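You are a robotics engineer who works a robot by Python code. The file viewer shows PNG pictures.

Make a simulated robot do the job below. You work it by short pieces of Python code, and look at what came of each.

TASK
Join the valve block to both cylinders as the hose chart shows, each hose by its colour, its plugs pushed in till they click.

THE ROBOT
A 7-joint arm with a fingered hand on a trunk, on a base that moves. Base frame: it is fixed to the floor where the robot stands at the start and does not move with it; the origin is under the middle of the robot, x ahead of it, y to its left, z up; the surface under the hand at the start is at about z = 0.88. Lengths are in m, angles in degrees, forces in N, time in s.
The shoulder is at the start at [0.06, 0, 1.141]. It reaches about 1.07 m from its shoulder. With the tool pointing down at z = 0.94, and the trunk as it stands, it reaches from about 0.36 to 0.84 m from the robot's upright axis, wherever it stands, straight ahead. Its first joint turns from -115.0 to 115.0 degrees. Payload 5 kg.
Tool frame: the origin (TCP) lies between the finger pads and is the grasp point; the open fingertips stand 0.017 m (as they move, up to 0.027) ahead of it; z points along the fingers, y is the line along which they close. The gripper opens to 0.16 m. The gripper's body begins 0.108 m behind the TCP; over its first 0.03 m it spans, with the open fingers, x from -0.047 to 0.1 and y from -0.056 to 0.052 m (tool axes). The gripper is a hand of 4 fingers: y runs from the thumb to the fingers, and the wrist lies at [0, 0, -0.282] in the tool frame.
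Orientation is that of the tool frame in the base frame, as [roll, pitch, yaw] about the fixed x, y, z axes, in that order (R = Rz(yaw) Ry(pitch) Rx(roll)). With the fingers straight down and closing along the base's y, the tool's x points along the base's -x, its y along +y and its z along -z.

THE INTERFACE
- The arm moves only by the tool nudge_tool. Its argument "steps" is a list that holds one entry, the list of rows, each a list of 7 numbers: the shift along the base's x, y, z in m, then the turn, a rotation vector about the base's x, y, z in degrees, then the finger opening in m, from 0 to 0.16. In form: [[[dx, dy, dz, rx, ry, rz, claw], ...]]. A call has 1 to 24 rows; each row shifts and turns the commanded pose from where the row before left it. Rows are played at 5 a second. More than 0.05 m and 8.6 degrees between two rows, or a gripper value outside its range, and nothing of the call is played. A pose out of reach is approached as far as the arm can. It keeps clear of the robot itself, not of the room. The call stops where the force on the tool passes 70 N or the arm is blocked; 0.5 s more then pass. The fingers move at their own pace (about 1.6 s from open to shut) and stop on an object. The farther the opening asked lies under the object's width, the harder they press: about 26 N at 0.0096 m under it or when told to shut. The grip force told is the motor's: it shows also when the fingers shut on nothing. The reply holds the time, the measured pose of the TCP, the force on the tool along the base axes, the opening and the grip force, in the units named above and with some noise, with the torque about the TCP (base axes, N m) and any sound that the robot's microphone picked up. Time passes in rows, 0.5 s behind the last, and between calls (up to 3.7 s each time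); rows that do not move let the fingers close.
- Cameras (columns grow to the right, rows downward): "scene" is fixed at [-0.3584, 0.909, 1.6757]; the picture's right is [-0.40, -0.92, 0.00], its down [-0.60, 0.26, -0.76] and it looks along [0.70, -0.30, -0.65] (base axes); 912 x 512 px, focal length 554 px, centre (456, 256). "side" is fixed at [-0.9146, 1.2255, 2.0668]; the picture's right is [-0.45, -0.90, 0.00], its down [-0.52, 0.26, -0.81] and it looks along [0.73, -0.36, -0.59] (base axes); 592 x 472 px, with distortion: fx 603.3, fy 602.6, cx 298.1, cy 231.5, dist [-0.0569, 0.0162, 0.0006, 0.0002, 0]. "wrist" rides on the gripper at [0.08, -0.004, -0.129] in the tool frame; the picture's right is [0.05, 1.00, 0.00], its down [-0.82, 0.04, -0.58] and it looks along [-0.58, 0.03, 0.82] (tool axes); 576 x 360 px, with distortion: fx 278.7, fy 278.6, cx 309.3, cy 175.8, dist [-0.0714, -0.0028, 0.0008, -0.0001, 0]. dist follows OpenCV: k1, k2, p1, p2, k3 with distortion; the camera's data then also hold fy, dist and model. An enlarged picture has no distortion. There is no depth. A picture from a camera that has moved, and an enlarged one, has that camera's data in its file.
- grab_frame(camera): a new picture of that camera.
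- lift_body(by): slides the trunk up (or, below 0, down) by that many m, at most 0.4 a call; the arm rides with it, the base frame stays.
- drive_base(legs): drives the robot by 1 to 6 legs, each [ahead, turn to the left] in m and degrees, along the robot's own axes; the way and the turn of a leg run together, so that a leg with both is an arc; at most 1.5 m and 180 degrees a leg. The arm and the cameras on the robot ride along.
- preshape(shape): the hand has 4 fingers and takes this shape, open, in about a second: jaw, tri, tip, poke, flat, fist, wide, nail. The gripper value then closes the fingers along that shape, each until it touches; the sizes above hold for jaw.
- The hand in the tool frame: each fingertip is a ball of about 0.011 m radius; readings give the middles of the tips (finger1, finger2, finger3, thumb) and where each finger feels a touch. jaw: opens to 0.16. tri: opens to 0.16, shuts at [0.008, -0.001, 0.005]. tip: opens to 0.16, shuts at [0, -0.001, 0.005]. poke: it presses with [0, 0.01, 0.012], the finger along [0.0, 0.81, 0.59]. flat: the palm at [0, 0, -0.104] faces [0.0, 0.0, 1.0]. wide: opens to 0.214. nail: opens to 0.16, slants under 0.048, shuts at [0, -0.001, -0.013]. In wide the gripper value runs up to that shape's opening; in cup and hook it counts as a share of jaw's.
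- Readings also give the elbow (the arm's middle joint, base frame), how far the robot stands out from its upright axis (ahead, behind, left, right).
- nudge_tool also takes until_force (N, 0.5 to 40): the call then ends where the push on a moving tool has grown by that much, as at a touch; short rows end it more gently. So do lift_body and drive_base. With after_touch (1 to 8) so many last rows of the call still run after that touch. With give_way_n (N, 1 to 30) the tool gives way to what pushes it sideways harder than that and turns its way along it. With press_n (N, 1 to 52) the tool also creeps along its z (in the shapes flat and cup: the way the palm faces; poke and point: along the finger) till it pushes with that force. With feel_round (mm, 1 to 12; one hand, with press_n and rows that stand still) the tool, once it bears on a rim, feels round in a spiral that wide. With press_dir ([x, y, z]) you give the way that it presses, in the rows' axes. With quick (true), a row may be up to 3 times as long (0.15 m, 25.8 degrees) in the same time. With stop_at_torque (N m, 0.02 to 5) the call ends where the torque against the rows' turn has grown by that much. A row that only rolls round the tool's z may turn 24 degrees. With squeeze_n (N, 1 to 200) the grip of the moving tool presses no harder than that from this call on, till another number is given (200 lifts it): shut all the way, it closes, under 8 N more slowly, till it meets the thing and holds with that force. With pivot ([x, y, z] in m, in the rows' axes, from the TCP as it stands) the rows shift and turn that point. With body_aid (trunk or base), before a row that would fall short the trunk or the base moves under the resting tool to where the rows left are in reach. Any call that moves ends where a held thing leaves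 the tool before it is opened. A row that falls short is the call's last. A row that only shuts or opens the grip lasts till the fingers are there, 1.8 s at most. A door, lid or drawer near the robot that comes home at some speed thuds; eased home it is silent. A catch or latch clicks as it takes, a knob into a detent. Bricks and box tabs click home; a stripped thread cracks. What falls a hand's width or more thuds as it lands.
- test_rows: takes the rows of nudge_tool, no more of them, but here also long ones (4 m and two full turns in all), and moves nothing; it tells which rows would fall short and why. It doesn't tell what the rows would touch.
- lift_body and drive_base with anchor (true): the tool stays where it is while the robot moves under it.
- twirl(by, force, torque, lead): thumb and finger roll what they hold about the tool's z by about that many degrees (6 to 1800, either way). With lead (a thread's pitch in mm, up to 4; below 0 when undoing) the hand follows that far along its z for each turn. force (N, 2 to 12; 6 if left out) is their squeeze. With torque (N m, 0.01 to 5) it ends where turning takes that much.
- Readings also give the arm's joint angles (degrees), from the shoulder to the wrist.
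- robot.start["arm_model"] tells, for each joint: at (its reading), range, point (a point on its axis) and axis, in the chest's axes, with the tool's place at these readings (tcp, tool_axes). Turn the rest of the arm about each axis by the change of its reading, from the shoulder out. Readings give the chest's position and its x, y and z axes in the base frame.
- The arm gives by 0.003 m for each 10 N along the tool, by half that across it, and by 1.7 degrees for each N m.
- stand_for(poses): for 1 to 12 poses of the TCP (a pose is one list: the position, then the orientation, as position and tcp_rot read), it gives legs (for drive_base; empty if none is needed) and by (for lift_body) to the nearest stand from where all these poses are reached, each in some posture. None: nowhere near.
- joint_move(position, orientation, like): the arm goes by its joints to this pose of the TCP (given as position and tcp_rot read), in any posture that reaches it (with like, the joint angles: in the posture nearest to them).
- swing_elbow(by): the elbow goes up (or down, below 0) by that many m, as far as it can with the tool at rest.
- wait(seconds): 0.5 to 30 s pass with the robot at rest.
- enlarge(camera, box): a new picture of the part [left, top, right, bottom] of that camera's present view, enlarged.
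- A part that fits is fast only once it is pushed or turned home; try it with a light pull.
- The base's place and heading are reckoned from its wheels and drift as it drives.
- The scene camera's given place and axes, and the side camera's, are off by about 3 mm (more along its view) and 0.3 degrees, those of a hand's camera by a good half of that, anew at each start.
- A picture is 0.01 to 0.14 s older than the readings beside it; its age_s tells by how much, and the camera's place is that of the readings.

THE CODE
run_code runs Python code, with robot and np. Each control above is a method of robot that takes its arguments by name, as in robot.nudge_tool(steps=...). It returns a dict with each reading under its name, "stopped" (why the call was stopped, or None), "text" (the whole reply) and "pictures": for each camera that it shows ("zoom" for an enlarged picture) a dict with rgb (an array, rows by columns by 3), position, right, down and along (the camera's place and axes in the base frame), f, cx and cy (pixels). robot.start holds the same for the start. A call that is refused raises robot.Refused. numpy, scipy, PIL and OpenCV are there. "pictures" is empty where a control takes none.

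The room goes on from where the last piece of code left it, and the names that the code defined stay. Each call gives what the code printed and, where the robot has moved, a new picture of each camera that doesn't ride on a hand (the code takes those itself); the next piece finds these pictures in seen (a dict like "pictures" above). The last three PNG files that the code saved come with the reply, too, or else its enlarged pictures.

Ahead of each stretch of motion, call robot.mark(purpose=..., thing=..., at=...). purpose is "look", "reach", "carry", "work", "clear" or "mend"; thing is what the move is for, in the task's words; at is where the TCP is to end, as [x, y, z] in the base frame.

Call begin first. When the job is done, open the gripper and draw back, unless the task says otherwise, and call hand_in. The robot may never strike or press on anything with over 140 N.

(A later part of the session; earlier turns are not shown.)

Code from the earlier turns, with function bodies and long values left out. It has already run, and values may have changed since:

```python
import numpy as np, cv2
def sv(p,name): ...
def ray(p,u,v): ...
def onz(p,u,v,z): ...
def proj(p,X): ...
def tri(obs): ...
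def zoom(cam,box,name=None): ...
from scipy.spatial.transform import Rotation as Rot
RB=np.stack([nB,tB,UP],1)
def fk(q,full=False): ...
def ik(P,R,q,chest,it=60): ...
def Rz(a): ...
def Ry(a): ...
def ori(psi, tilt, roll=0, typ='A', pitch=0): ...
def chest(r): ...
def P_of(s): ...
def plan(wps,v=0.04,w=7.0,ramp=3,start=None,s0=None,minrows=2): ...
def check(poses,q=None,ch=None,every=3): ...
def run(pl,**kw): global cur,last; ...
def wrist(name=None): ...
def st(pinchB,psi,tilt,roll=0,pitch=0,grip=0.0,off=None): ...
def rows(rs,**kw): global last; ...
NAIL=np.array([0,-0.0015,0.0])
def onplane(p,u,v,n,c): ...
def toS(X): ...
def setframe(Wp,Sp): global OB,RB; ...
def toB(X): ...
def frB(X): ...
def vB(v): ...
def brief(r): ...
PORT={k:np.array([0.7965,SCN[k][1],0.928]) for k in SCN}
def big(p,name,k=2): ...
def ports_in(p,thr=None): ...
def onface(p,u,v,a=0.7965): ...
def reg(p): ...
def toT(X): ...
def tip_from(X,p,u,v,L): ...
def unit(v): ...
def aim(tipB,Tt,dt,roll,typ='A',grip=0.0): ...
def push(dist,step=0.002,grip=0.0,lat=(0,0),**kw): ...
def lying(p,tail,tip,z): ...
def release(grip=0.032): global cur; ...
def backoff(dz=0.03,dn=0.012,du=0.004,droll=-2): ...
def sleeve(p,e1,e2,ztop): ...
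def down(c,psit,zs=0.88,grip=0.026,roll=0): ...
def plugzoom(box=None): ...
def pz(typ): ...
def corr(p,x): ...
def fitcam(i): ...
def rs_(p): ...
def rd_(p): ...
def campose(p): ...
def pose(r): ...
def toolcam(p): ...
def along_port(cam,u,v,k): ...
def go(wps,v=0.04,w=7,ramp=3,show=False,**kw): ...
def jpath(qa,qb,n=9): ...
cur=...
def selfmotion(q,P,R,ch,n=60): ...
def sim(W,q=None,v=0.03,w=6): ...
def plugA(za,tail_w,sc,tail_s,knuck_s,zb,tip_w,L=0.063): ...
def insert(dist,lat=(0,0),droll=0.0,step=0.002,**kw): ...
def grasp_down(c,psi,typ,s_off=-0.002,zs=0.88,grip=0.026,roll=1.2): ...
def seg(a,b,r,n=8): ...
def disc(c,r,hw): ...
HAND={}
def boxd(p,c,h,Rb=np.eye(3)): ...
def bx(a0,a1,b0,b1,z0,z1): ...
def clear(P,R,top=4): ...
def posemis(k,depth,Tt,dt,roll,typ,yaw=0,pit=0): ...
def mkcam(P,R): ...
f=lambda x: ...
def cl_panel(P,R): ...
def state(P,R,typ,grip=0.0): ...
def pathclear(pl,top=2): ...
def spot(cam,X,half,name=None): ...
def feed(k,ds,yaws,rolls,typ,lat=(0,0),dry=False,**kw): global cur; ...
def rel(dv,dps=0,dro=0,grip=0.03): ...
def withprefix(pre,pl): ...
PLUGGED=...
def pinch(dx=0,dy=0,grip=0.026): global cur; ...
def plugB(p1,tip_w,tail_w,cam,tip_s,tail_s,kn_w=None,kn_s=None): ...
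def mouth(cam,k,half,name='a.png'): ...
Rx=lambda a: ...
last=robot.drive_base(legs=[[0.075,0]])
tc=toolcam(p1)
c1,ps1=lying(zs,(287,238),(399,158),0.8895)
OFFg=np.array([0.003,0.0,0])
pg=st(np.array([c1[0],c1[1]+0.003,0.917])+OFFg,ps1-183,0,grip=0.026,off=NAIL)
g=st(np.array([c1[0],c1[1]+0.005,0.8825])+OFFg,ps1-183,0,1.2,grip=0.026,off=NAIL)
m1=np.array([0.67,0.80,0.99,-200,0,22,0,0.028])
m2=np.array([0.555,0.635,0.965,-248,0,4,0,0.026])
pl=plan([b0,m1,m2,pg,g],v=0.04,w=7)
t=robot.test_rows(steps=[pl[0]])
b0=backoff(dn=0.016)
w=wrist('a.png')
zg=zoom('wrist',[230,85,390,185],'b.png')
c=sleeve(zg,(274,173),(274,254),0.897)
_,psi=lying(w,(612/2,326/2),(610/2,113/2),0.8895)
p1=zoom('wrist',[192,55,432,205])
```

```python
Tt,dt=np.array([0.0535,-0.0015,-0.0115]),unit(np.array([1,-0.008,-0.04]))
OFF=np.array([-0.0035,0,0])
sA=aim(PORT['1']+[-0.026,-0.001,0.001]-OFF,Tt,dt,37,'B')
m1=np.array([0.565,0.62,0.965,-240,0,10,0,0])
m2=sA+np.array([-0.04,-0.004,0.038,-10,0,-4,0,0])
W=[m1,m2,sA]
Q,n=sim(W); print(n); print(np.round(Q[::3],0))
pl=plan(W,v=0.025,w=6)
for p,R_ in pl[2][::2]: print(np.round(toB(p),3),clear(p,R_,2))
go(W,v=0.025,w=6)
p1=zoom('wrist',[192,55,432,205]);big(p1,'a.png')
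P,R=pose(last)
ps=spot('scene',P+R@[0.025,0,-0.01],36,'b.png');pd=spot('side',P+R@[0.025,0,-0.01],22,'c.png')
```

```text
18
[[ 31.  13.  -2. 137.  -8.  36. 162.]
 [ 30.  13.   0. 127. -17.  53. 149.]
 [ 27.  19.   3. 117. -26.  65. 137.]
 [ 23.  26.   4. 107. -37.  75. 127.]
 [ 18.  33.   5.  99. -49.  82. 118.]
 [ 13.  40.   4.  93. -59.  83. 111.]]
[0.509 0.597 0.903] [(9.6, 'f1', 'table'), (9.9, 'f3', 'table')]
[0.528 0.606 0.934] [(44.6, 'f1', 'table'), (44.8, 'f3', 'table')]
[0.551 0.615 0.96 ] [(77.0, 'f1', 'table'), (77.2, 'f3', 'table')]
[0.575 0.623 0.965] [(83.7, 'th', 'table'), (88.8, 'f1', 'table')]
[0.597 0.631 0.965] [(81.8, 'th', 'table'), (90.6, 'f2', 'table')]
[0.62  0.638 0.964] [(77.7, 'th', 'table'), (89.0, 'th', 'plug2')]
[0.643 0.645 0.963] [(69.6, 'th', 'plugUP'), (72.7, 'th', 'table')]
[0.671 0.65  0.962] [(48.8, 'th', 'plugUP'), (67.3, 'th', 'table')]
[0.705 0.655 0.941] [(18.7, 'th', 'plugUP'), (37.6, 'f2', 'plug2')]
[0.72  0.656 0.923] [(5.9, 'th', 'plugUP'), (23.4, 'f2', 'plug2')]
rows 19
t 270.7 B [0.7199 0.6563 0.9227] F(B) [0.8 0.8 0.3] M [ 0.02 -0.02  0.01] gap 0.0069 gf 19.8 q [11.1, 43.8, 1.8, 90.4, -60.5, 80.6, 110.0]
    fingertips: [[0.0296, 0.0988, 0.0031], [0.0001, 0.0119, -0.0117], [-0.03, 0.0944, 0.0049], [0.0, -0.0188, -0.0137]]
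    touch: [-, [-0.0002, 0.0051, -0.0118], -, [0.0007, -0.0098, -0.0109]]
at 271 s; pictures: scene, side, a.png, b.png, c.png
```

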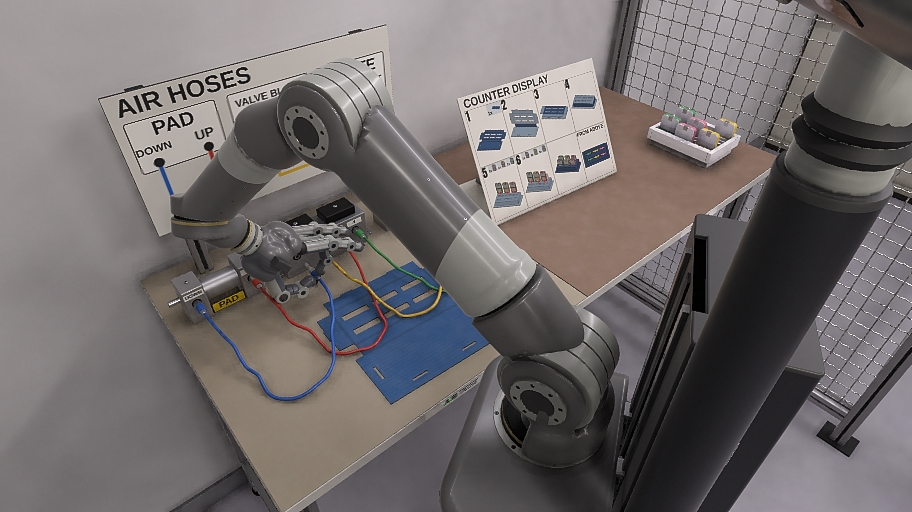

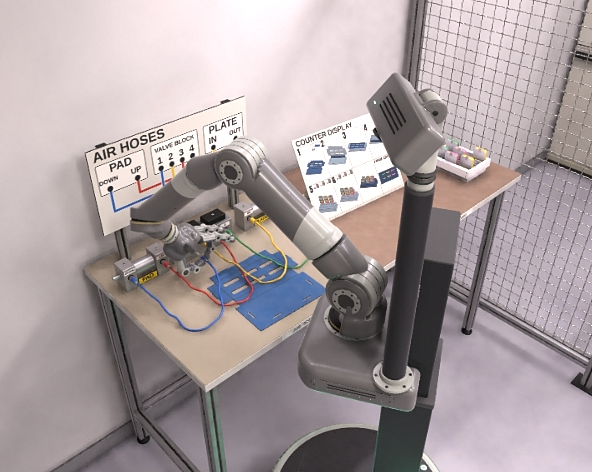

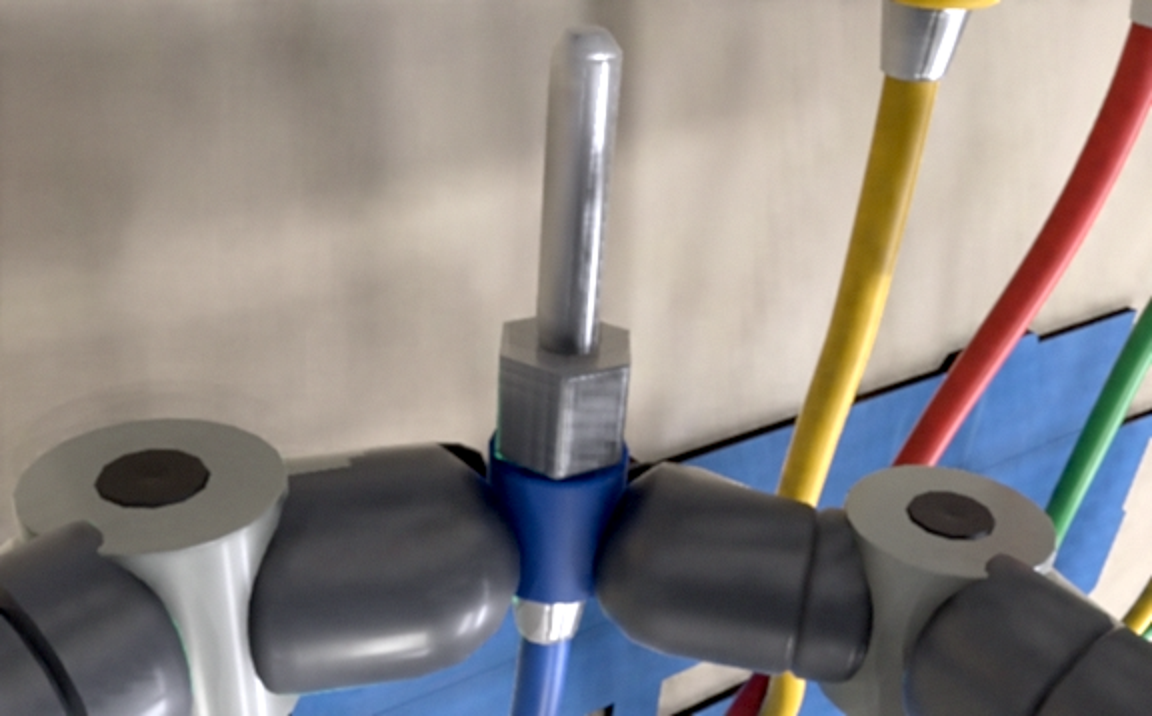

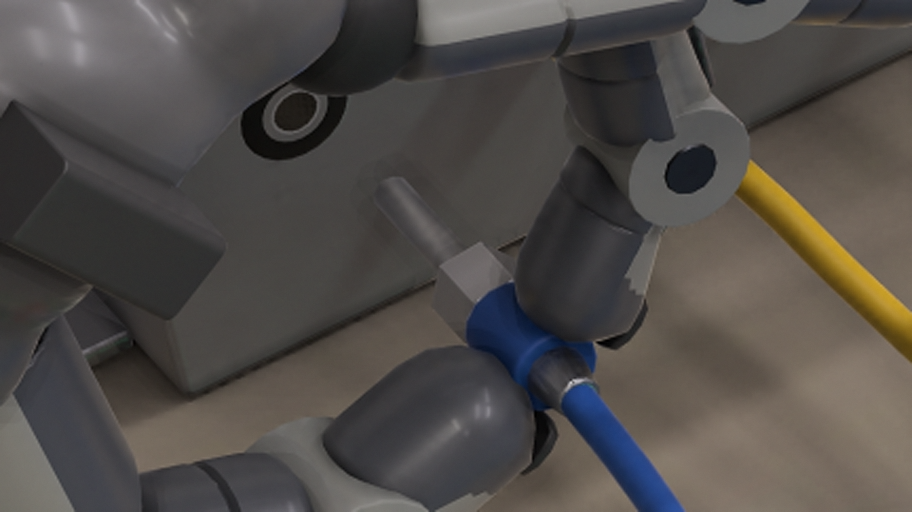

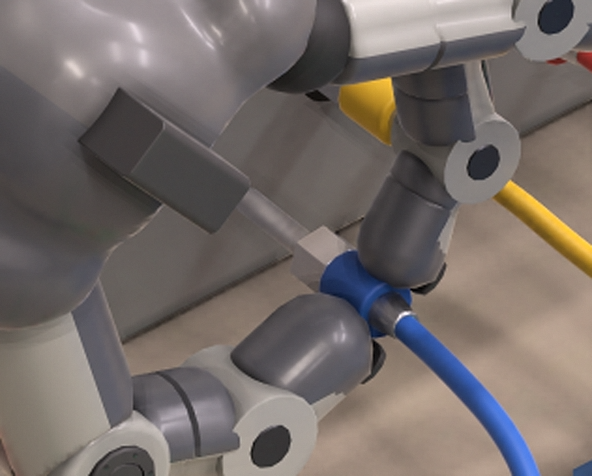

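```python
print(plugB(p1,(588,35),(546,628),ps,(385,187),(579,395),(950,515),(691,169)))
K=onplane(tc,950/2,515/2,[1,0,0],0.0131)*[-1,1,1];X,e=tri([(ps,691,169),(pd,483,162)]);print('knuckle offset',vB(X-(P+R@K)),e)
Xy=frB(PORT['2']+[-0.0355,0,0]);print('yellow tail model px',proj(p1,Xy)*2);o,d=ray(p1,912/2,76/2);print('offset',vB(Xy-(o+d*((Xy-o)@d))),'ray',vB(d))
print('port px',proj(ps,frB(PORT['1'])))
for OFF in (np.array([-0.0035,0,0]),np.array([-0.0035,-0.0015,0.001]),np.array([-0.002,-0.0015,0.0])):
    p1o=dict(p1);p1o['position']=np.array(p1['position'])+RB@OFF
    T_,e1=tri([(p1o,588/2,35/2),(ps,385,187)]);X_,e2_=tri([(p1o,546/2,628/2),(ps,579,395)])
    T_=toT(T_-RB@OFF);X_=toT(X_-RB@OFF);print(OFF,T_,X_,np.linalg.norm(T_-X_),unit(T_-X_),e1[0],e2_[0])
```

```text
tip [ 0.053  -0.0009 -0.007 ] tail [-0.0133 -0.0011 -0.0069] [0.0007 0.    ] len 0.0664 dir [ 1.      0.0018 -0.    ]
hand offset [-0.0015 -0.0019 -0.0008]
(array([ 0.053 , -0.0009, -0.007 ]), array([ 1.    ,  0.0018, -0.    ]))
knuckle offset [ 0.0015 -0.0032 -0.0035] [2.4759745733647833e-06, 2.475974573563466e-06]
yellow tail model px [898.0385 106.6382]
offset [-0.0032  0.0012 -0.0001] ray [-0.2641 -0.7626 -0.5906]
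port px [294.2497 109.5666]
[-0.0035  0.      0.    ] [ 0.0537 -0.0007 -0.0095] [-0.0118 -0.0009 -0.0089] 0.06546445758125491 [ 1.      0.0029 -0.009 ] 0.00031153862637893454 0.0002947671368479746
[-0.0035 -0.0015  0.001 ] [ 0.0535 -0.0015 -0.0098] [-0.0119 -0.0017 -0.0091] 0.06541155920265798 [ 0.9999  0.003  -0.0113] 0.0011931311480605754 0.0005957771313028274
[-0.002  -0.0015  0.    ] [ 0.0535 -0.0014 -0.0093] [-0.0121 -0.0016 -0.0087] 0.06560993227964351 [ 0.9999  0.0028 -0.0098] 0.0010644317754553933 0.0004521154580072124
at 271 s; pictures: none, as the robot has not moved
```

```python
Tt=np.array([0.0537,-0.001,-0.0097]);dt=unit(np.array([1,0.003,-0.012]));OFF=np.array([-0.0035,-0.001,0])
print([k for k in HAND],PLUGGED)
for roll in (34,36,38,40,42,44,45,46):
    print(roll,[ (dp,[x_ for x_ in clear(*P_of(aim(PORT['1']+[dp,0,0],Tt,dt,roll,'B')),4) if x_[0]<4]) for dp in (0.015,0.025,0.030)])
```

```text
['f1', 'f3', 'f2', 'th', 'palm', 'cam'] ['3', 'UP', '4', 'OUT', '2', 'IN', 'DOWN']
34 [(0.015, [(3.0, 'f1', 'VB'), (3.7, 'th', 'plugUP')]), (0.025, [(-0.2, 'f1', 'VB'), (0.6, 'f1', 'c2'), (1.4, 'th', 'plugUP')]), (0.03, [(-4.4, 'f1', 'c2'), (-0.2, 'f1', 'VB'), (1.4, 'th', 'plugUP')])]
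36 [(0.015, [(2.4, 'th', 'plugUP')]), (0.025, [(0.6, 'th', 'plugUP'), (0.6, 'f1', 'c2'), (2.8, 'f1', 'VB')]), (0.03, [(-4.4, 'f1', 'c2'), (0.6, 'th', 'plugUP'), (2.8, 'f1', 'VB')])]
38 [(0.015, [(1.7, 'th', 'plugUP')]), (0.025, [(0.1, 'th', 'plugUP'), (0.6, 'f1', 'c2')]), (0.03, [(-4.3, 'f1', 'c2'), (0.1, 'th', 'plugUP')])]
40 [(0.015, [(1.9, 'th', 'plugUP')]), (0.025, [(-0.6, 'th', 'plugUP'), (1.0, 'f1', 'c2')]), (0.03, [(-3.7, 'f1', 'c2'), (-0.6, 'th', 'plugUP')])]
42 [(0.015, [(2.2, 'th', 'plugUP')]), (0.025, [(-1.3, 'th', 'plugUP'), (2.1, 'f1', 'c2')]), (0.03, [(-2.0, 'f1', 'c2'), (-1.3, 'th', 'plugUP')])]
44 [(0.015, [(1.5, 'th', 'plugUP')]), (0.025, [(-2.1, 'th', 'plugUP')]), (0.03, [(-2.1, 'th', 'plugUP'), (0.5, 'f1', 'c2')])]
45 [(0.015, [(1.0, 'th', 'plugUP')]), (0.025, [(-2.7, 'th', 'plugUP')]), (0.03, [(-2.7, 'th', 'plugUP'), (1.9, 'f1', 'c2')])]
46 [(0.015, [(0.6, 'th', 'plugUP')]), (0.025, [(-3.3, 'th', 'plugUP')]), (0.03, [(-3.3, 'th', 'plugUP'), (3.3, 'f1', 'c2')])]
at 271 s; pictures: none, as the robot has not moved
```

```python
s=aim(PORT['1']-[0.005,0,0]-OFF*[1,0,1],Tt,dt,37,'B')
robot.mark(purpose='carry',thing='second plug of the blue hose to valve port 1',at=frB(s[:3]).tolist())
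go([s],v=0.009,w=2.5,ramp=2)
P,R=pose(last);print('true tip est',toB(P+R@Tt)+OFF-PORT['1'])
pm=mouth('side','1',18,'a.png'); pm2=mouth('scene','1',24,'b.png')
p2=zoom('wrist',[250,15,410,115]);big(p2,'c.png')
```

```text
rows 4
t 271.9 B [0.7395 0.6567 0.9202] F(B) [ 0.5 -0.5  0.1] M [-0.01  0.03  0.  ] gap 0.0069 gf 19.2 q [11.7, 45.2, 2.5, 87.7, -62.2, 80.8, 109.3]
    fingertips: [[0.0296, 0.0988, 0.0031], [0.0001, 0.0119, -0.0117], [-0.03, 0.0944, 0.0049], [0.0, -0.0188, -0.0137]]
    touch: [-, [-0.0002, 0.0048, -0.011], -, [-0.0002, -0.0098, -0.0113]]
true tip est [-0.0067 -0.0013 -0.002 ]
port px [546.2231 437.977 ] ideal tip px [564.7041 452.1316] model tip px [569.2006 466.4802] px/mm b,z [-8.1974  4.11  ] [-1.0332 -7.8619]
port px [411.7154 223.0315] ideal tip px [423.6853 235.5041] model tip px [428.6234 246.1506] px/mm b,z [-7.0018  3.2508] [-1.4381 -5.8691]
at 272 s; pictures: scene, side, a.png, b.png, c.png
```

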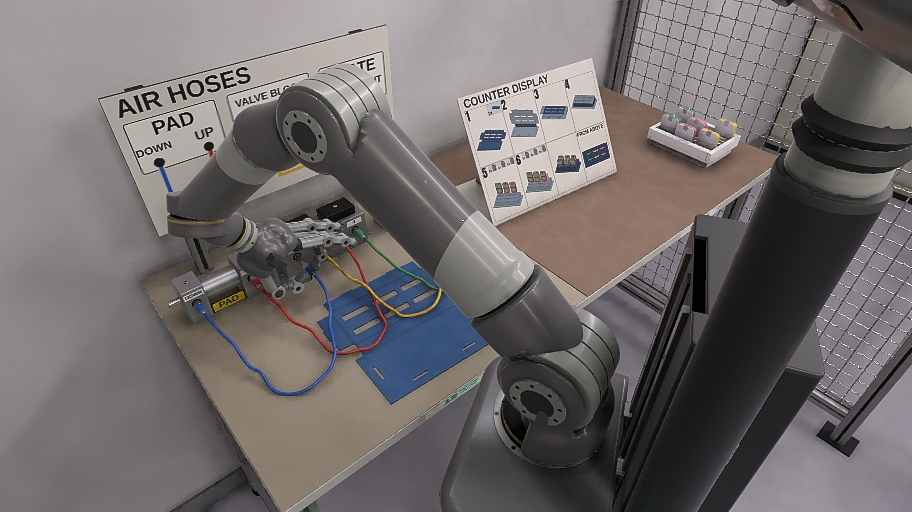

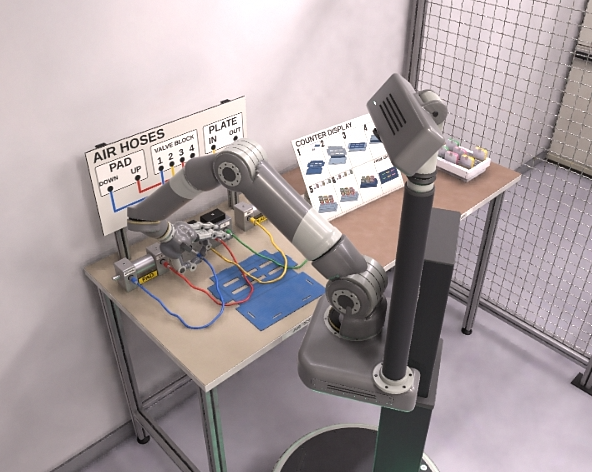

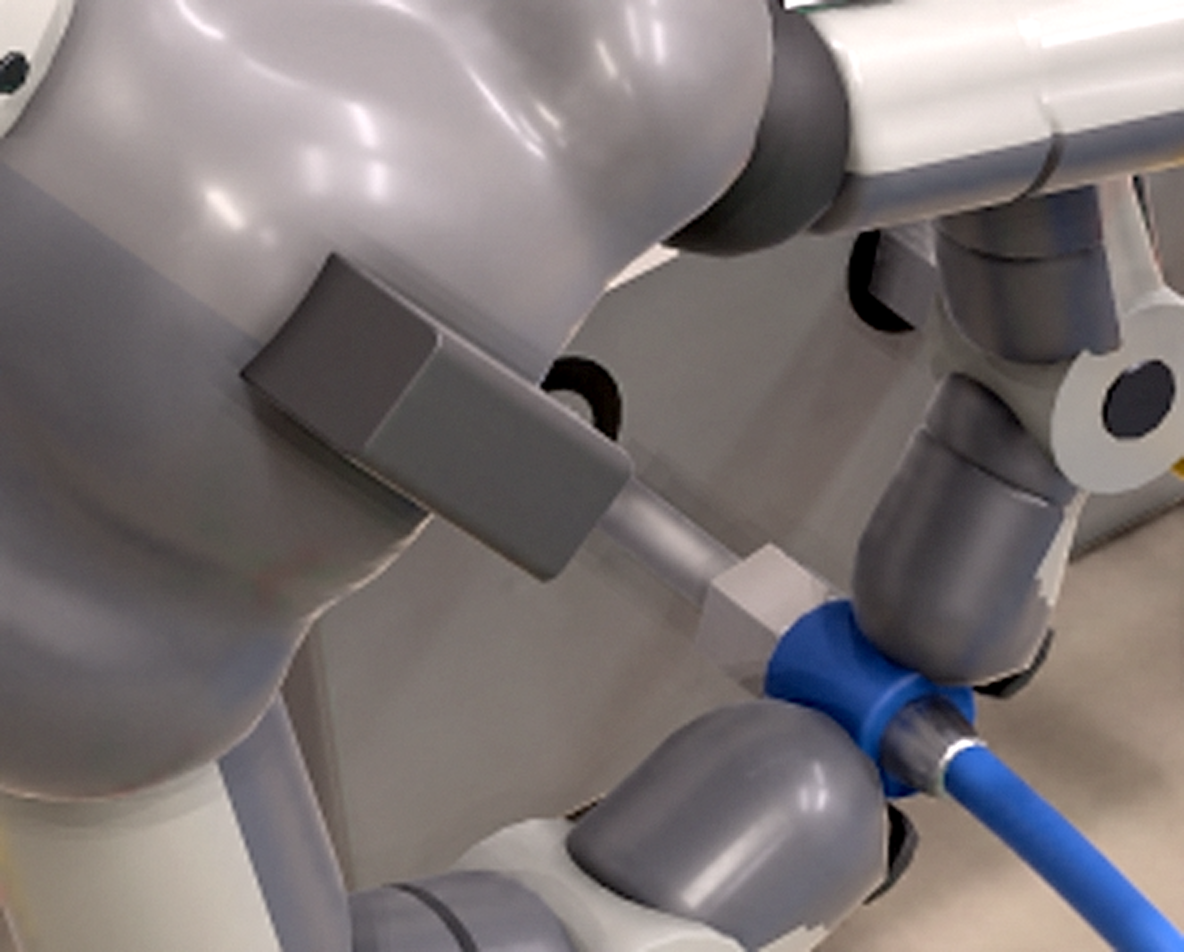

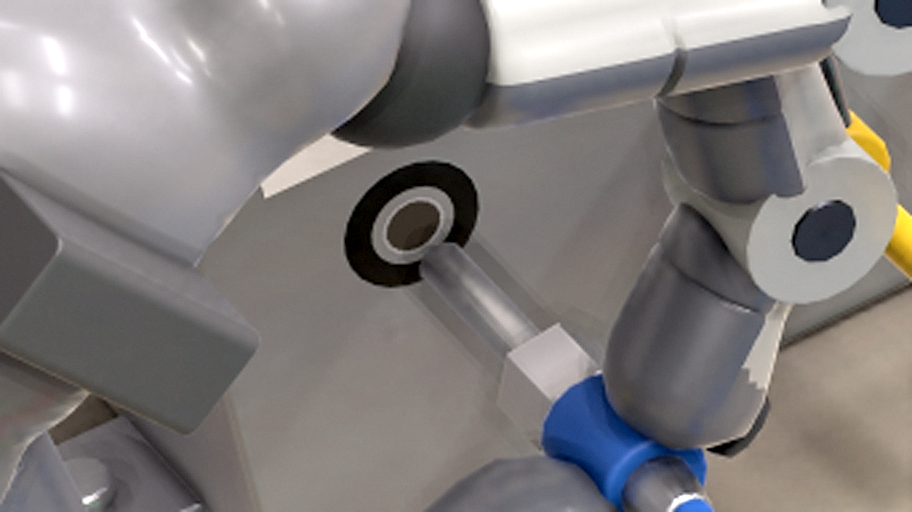

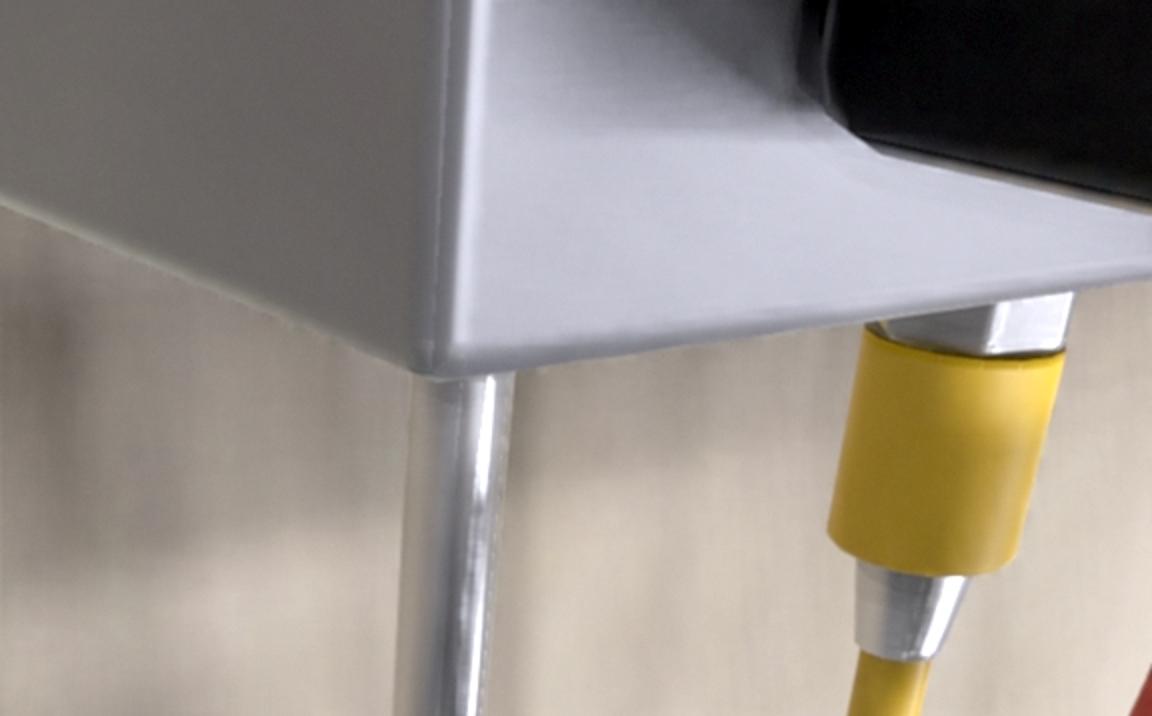

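```python
P,R=pose(last);T=P+R@Tt;n=RB[:,0]
trav=np.r_[0.001,np.arange(0.003,0.0411,0.002)];rs=[];p_=P.copy();a_=0
for tv in trav:
    ang=-6.5*np.clip((tv-0.025)/0.010,0,1);M=Rot.from_rotvec(n*np.radians(ang)).as_matrix()
    p2_=T+RB@np.array([tv,-0.0004,0.0006])+M@(P-T)
    rs.append(list(p2_-p_)+list(n*(ang-a_))+[0]);p_,a_=p2_,ang
print(len(rs),state(p_,M@R,'B'))
assert 42<state(p_,M@R,'B')[5]<45
robot.mark(purpose='work',thing='blue hose plug into valve port 1',at=(p_-n*0.004).tolist())
r=rows(rs,until_force=19);P,R=pose(last);cur=state(P,R,'B');print('tip',toB(P+R@Tt)+OFF)
print(r['stopped'],[l for l in r['text'].split('\n') if 'heard' in l])
pm=mouth('scene','1',50,'a.png')
```

```text
21 [   0.7805    0.6556    0.9215 -180.4692    0.       43.6614    0.5479
    0.    ]
t 276.1 B [0.767  0.6542 0.9226] F(B) [-7.1 -0.7  2.9] M [ 0.14 -0.1   0.19] gap 0.007 gf 20.0 q [9.5, 49.7, -0.2, 80.9, -64.8, 84.8, 106.1]
    fingertips: [[0.0306, 0.1005, 0.0029], [0.0001, 0.0119, -0.0117], [-0.03, 0.0944, 0.0049], [0.0009, -0.0179, -0.0137]]
    touch: [[0.0394, 0.0978, 0.0051], [-0.0003, 0.0044, -0.0109], -, [0.0001, -0.0098, -0.0093]]
    stopped in row 19: the force on the tool changed by as much as was asked; the commanded pose now lies on the row's line, as far along as the tool got
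tip [0.8172 0.6607 0.9288]
stopped in row 19: the force on the tool changed by as much as was asked; the commanded pose now lies on the row's line, as far along as the tool got []
port px [430.7369 232.608 ] ideal tip px [380.308  180.0614] model tip px [386.6167 176.8342] px/mm b,z [-3.991   1.8529] [-0.8197 -3.3454]
at 276 s; pictures: scene, side, a.png
```

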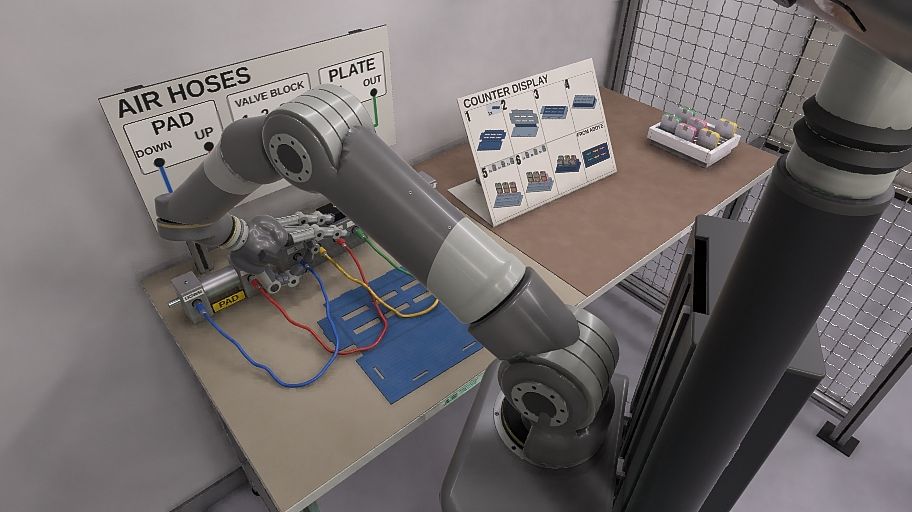

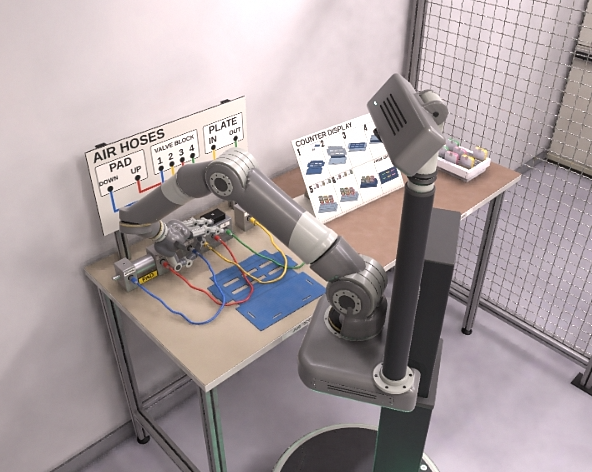

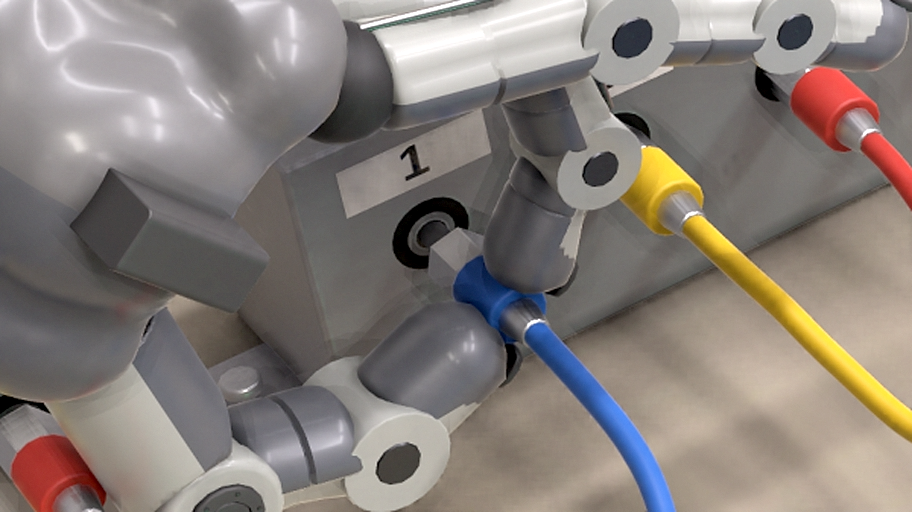

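```python
print(cur)
X=toB(P+R@[0.0394,0.0978,0.0051])+OFF;C_=toB(P+R@[0.0306,0.1005,0.0029])+OFF;print('touch',X,'tip centre',C_,'normal',unit(X-C_))
a1=spot('scene',frB(C_),30,'a.png');a2=spot('side',frB(C_),20,'b.png');w=wrist('c.png')
print(clear(P+RB@OFF,R,6))
```

```text
[   0.767     0.6542    0.9226 -179.6178    0.       41.0354    0.4579
    0.    ]
touch [0.8039 0.5763 0.9826] tip centre [0.7951 0.5757 0.9861] normal [ 0.9265  0.0688 -0.3701]
[(3.1, 'th', 'plugUP'), (4.3, 'f1', 'c2'), (10.3, 'f1', 'VB'), (10.7, 'f1', 'c1'), (16.0, 'th', 'UP'), (17.0, 'palm', 'UP')]
at 276 s; pictures: a.png, b.png, c.png
```

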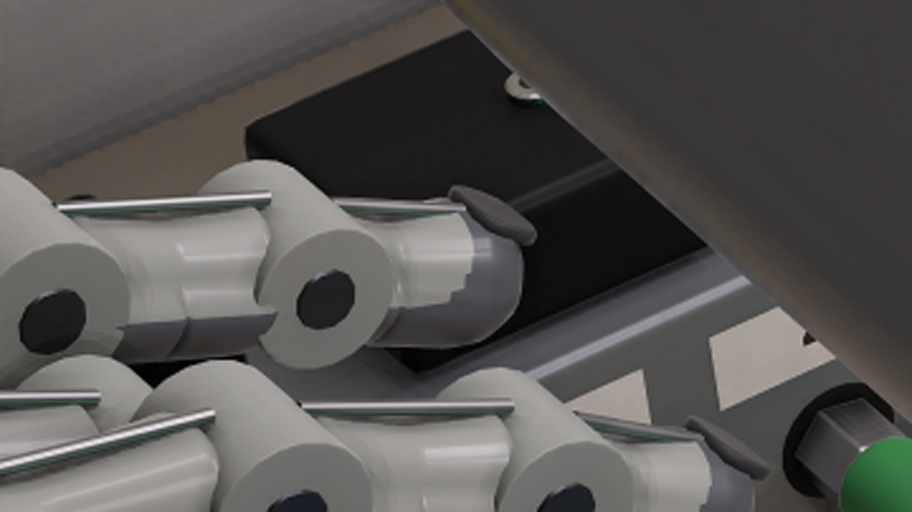

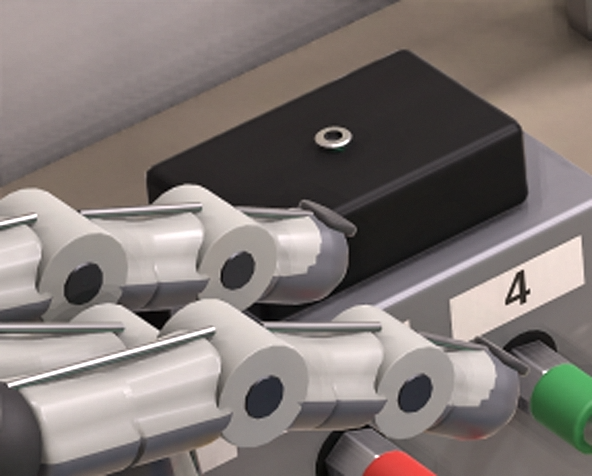

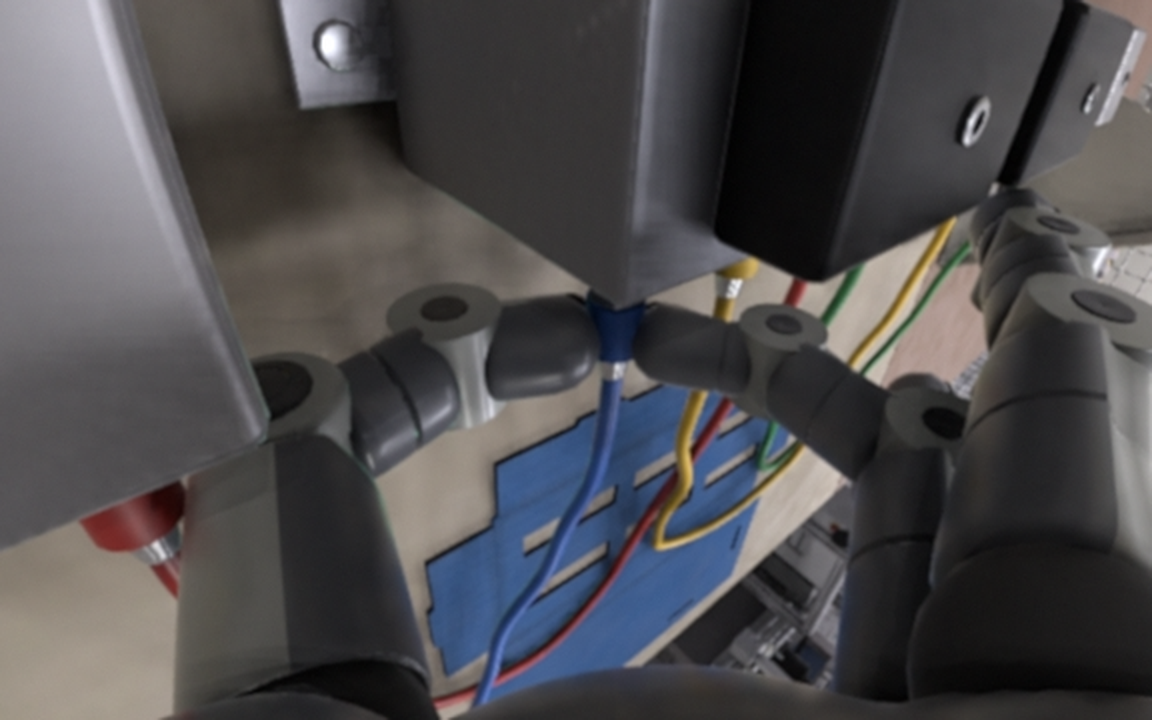

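```python
Pt=P+RB@np.array([-0.0035,0.0015,0.0]);piv=np.array([0,-0.002,-0.0108]);f1=np.array([0.0298,0.0995,0.003])
E=P+R@[0.0394,0.0978,0.0051]
def posed(P,R,tv,pit,dro):
    G=P+R@piv;R2=Rot.from_rotvec(-n*np.radians(dro)).as_matrix()@R@Ry(pit);return G+n*tv-R2@piv,R2
for pit in (0,5,8,10):
    for dro in (2,3,4,5):
        P2,R2=posed(P,R,0.0085,pit,dro);rel=vB(P2+R2@f1-E)
        cl=[x_ for x_ in clear(*posed(Pt,R,0.0085,pit,dro),5) if x_[1]!='f1'][:3]
        print(pit,dro,'f1 centre rel. to edge',np.round(rel*1000,1),cl)
```

```text
0 2 f1 centre rel. to edge [-1.1  2.   5.7] [(-0.8, 'th', 'plugUP'), (7.5, 'th', 'UP'), (10.2, 'palm', 'UP')]
0 3 f1 centre rel. to edge [-1.1  3.1  7.2] [(-1.4, 'th', 'plugUP'), (7.5, 'th', 'UP'), (8.6, 'palm', 'UP')]
0 4 f1 centre rel. to edge [-1.1  4.1  8.6] [(-2.0, 'th', 'plugUP'), (7.0, 'palm', 'UP'), (7.5, 'th', 'UP')]
0 5 f1 centre rel. to edge [-1.1  5.2 10. ] [(-2.4, 'th', 'plugUP'), (5.3, 'palm', 'UP'), (7.5, 'th', 'UP')]
5 2 f1 centre rel. to edge [0.  3.9 7.7] [(-0.5, 'th', 'plugUP'), (11.0, 'th', 'VB'), (11.3, 'th', 'UP')]
5 3 f1 centre rel. to edge [0.  4.9 9.1] [(-1.1, 'th', 'plugUP'), (11.0, 'th', 'VB'), (11.3, 'th', 'UP')]
5 4 f1 centre rel. to edge [ 0.   6.  10.5] [(-1.6, 'th', 'plugUP'), (11.0, 'th', 'VB'), (11.3, 'th', 'UP')]
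5 5 f1 centre rel. to edge [ 0.   7.2 11.8] [(-2.1, 'th', 'plugUP'), (11.0, 'th', 'VB'), (11.1, 'palm', 'UP')]
8 2 f1 centre rel. to edge [0.6 5.  8.8] [(0.3, 'th', 'plugUP'), (11.2, 'th', 'VB'), (11.8, 'f2', 'VB')]
8 3 f1 centre rel. to edge [ 0.6  6.1 10.2] [(-0.1, 'th', 'plugUP'), (11.2, 'th', 'VB'), (11.9, 'f2', 'VB')]
8 4 f1 centre rel. to edge [ 0.6  7.2 11.6] [(-0.6, 'th', 'plugUP'), (11.2, 'th', 'VB'), (11.9, 'f2', 'VB')]
8 5 f1 centre rel. to edge [ 0.6  8.3 13. ] [(-1.0, 'th', 'plugUP'), (11.2, 'th', 'VB'), (11.9, 'f2', 'VB')]
10 2 f1 centre rel. to edge [0.9 5.7 9.6] [(1.1, 'th', 'plugUP'), (11.3, 'th', 'VB'), (11.9, 'f2', 'VB')]
10 3 f1 centre rel. to edge [ 0.9  6.8 11. ] [(0.9, 'th', 'plugUP'), (11.3, 'th', 'VB'), (12.0, 'f2', 'VB')]
10 4 f1 centre rel. to edge [ 0.9  8.  12.4] [(0.5, 'th', 'plugUP'), (11.3, 'th', 'VB'), (12.0, 'f2', 'VB')]
10 5 f1 centre rel. to edge [ 0.9  9.1 13.7] [(0.1, 'th', 'plugUP'), (11.3, 'th', 'VB'), (12.0, 'f2', 'VB')]
at 276 s; pictures: none, as the robot has not moved
```

```python
rs=[];p_,R_=P,R
for f_,tv in [(0.25,0),(0.5,0),(0.75,0.0005),(1,0.0015),(1,0.0035),(1,0.0055),(1,0.0075),(1,0.0095),(1,0.011),(1,0.012)]:
    P2,R2=posed(P,R,tv,9*f_,3.5*f_);rs.append(list(P2-p_)+list(np.degrees(Rot.from_matrix(R2@R_.T).as_rotvec()))+[0]);p_,R_=P2,R2
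robot.mark(purpose='work',thing='blue hose plug into valve port 1',at=(p_-n*0.003).tolist())
r=rows(rs,until_force=16);P,R=pose(last);cur=state(P,R,'B');print(cur,'pinch',toB(P+R@piv)+OFF)
print(r['stopped'],[l for l in r['text'].split('\n') if 'heard' in l])
pm=mouth('scene','1',50,'a.png')
```

```text
t 278.8 B [0.7739 0.6552 0.923 ] F(B) [-8.3 -0.2  2.6] M [ 0.05 -0.03  0.23] gap 0.0066 gf 19.9 q [5.9, 47.2, -2.2, 88.6, -70.4, 75.7, 116.8]
    fingertips: [[0.03, 0.0989, 0.0029], [0.0001, 0.0119, -0.0117], [-0.03, 0.0944, 0.0049], [0.0001, -0.0184, -0.015]]
    touch: [-, [-0.0006, 0.0049, -0.0114], -, [-0.0008, -0.0082, -0.0109]]
    stopped in row 10: the force on the tool changed by as much as was asked; the commanded pose now lies on the row's line, as far along as the tool got
[   0.7739    0.6552    0.923  -172.8338    0.       45.0914   -5.8472
    0.    ] pinch [0.7686 0.6631 0.9291]
stopped in row 10: the force on the tool changed by as much as was asked; the commanded pose now lies on the row's line, as far along as the tool got []
port px [430.7369 232.608 ] ideal tip px [370.7862 170.1398] model tip px [341.9428 161.4087] px/mm b,z [-3.991   1.8529] [-0.8197 -3.3454]
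at 279 s; pictures: scene, side, a.png
```

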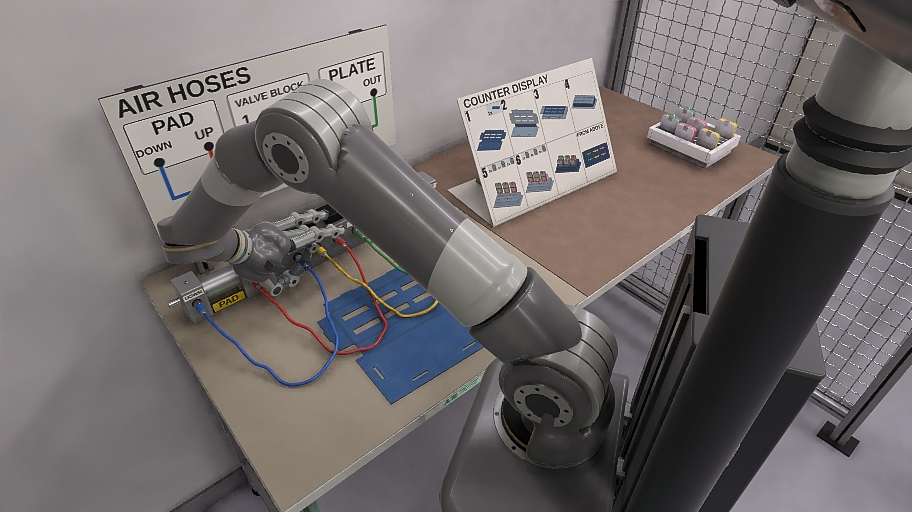

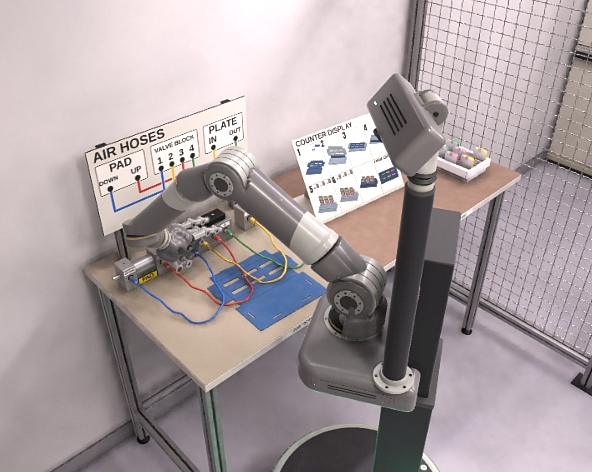

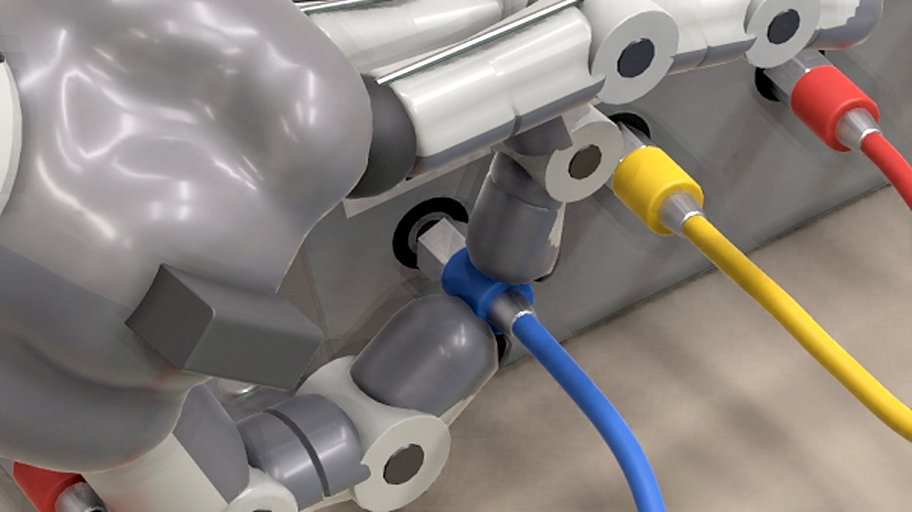

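```python
Tt=R.T@(frB([0.7686+0.0537+0.0035,0.6643,0.9291])-P)
r=push(0.008,step=0.002,until_force=15)
print(r['stopped'],[l for l in r['text'].split('\n') if 'heard' in l])
pm=mouth('scene','1',50,'a.png')
```

```text
t 280.3 B [0.7746 0.6554 0.9222] F(B) [-6.5  1.4  3.4] M [ 0.07 -0.01  0.41] gap 0.0066 gf 19.9 q [6.1, 47.2, -2.2, 88.5, -70.1, 75.4, 116.4]
    fingertips: [[0.03, 0.0989, 0.0029], [0.0001, 0.0119, -0.0117], [-0.03, 0.0944, 0.0049], [0.0001, -0.0184, -0.015]]
    touch: [-, [-0.0003, 0.005, -0.0111], -, [-0.0015, -0.0082, -0.0108]]
    stopped in row 4: the force on the tool changed by as much as was asked; the commanded pose now lies on the row's line, as far along as the tool got
    tip [0.8265 0.6646 0.9281]
stopped in row 4: the force on the tool changed by as much as was asked; the commanded pose now lies on the row's line, as far along as the tool got []
port px [430.7369 232.608 ] ideal tip px [368.3276 167.578 ] model tip px [363.7711 171.7528] px/mm b,z [-3.991   1.8529] [-0.8197 -3.3454]
at 280 s; pictures: scene, side, a.png
```

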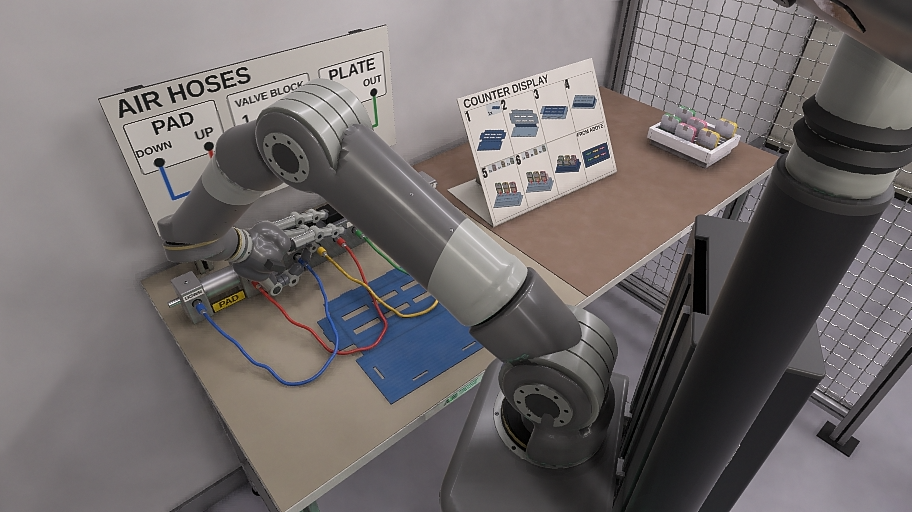

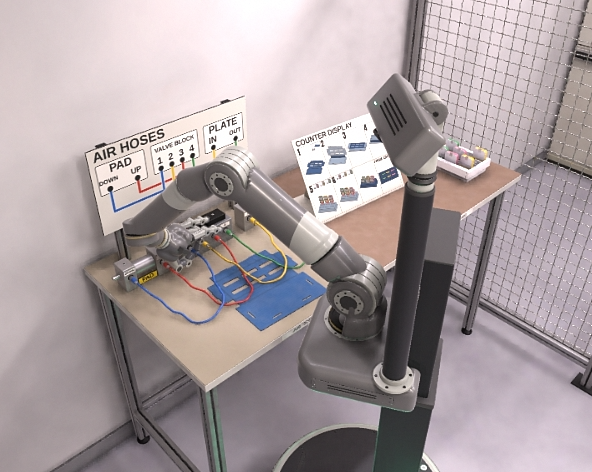

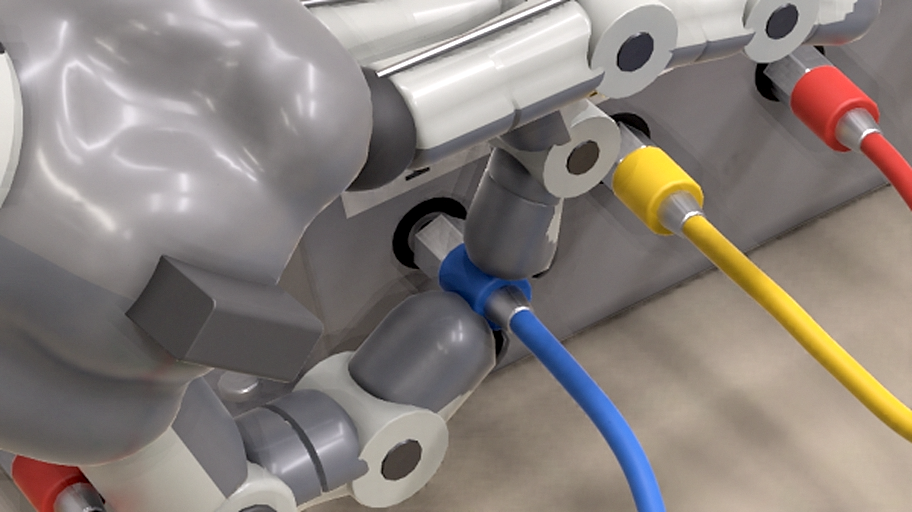

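```python
a1=spot('scene',frB(PORT['1']+[-0.018,0,0]),22,'a.png')
print([proj(a1,frB(PORT['1']+[dd,0,0])) for dd in (0,-0.012,-0.028,-0.0355)])
a2=spot('side',frB(PORT['UP']+[-0.025,-0.025,0]),22,'b.png')
w=zoom('wrist',[20,130,220,330],'c.png')
print(clear(P+RB@np.array([-0.0035,-0.001,0]),R,6))
```

```text
[array([395.7154, 191.0315]), array([440.435, 237.629]), array([500.9178, 300.6516]), array([529.6123, 330.551 ])]
[(3.1, 'th', 'plugUP'), (5.2, 'f1', 'c2'), (9.7, 'f1', 'c1'), (14.8, 'th', 'VB'), (15.0, 'f2', 'VB'), (17.6, 'th', 'table')]
at 280 s; pictures: a.png, b.png, c.png
```

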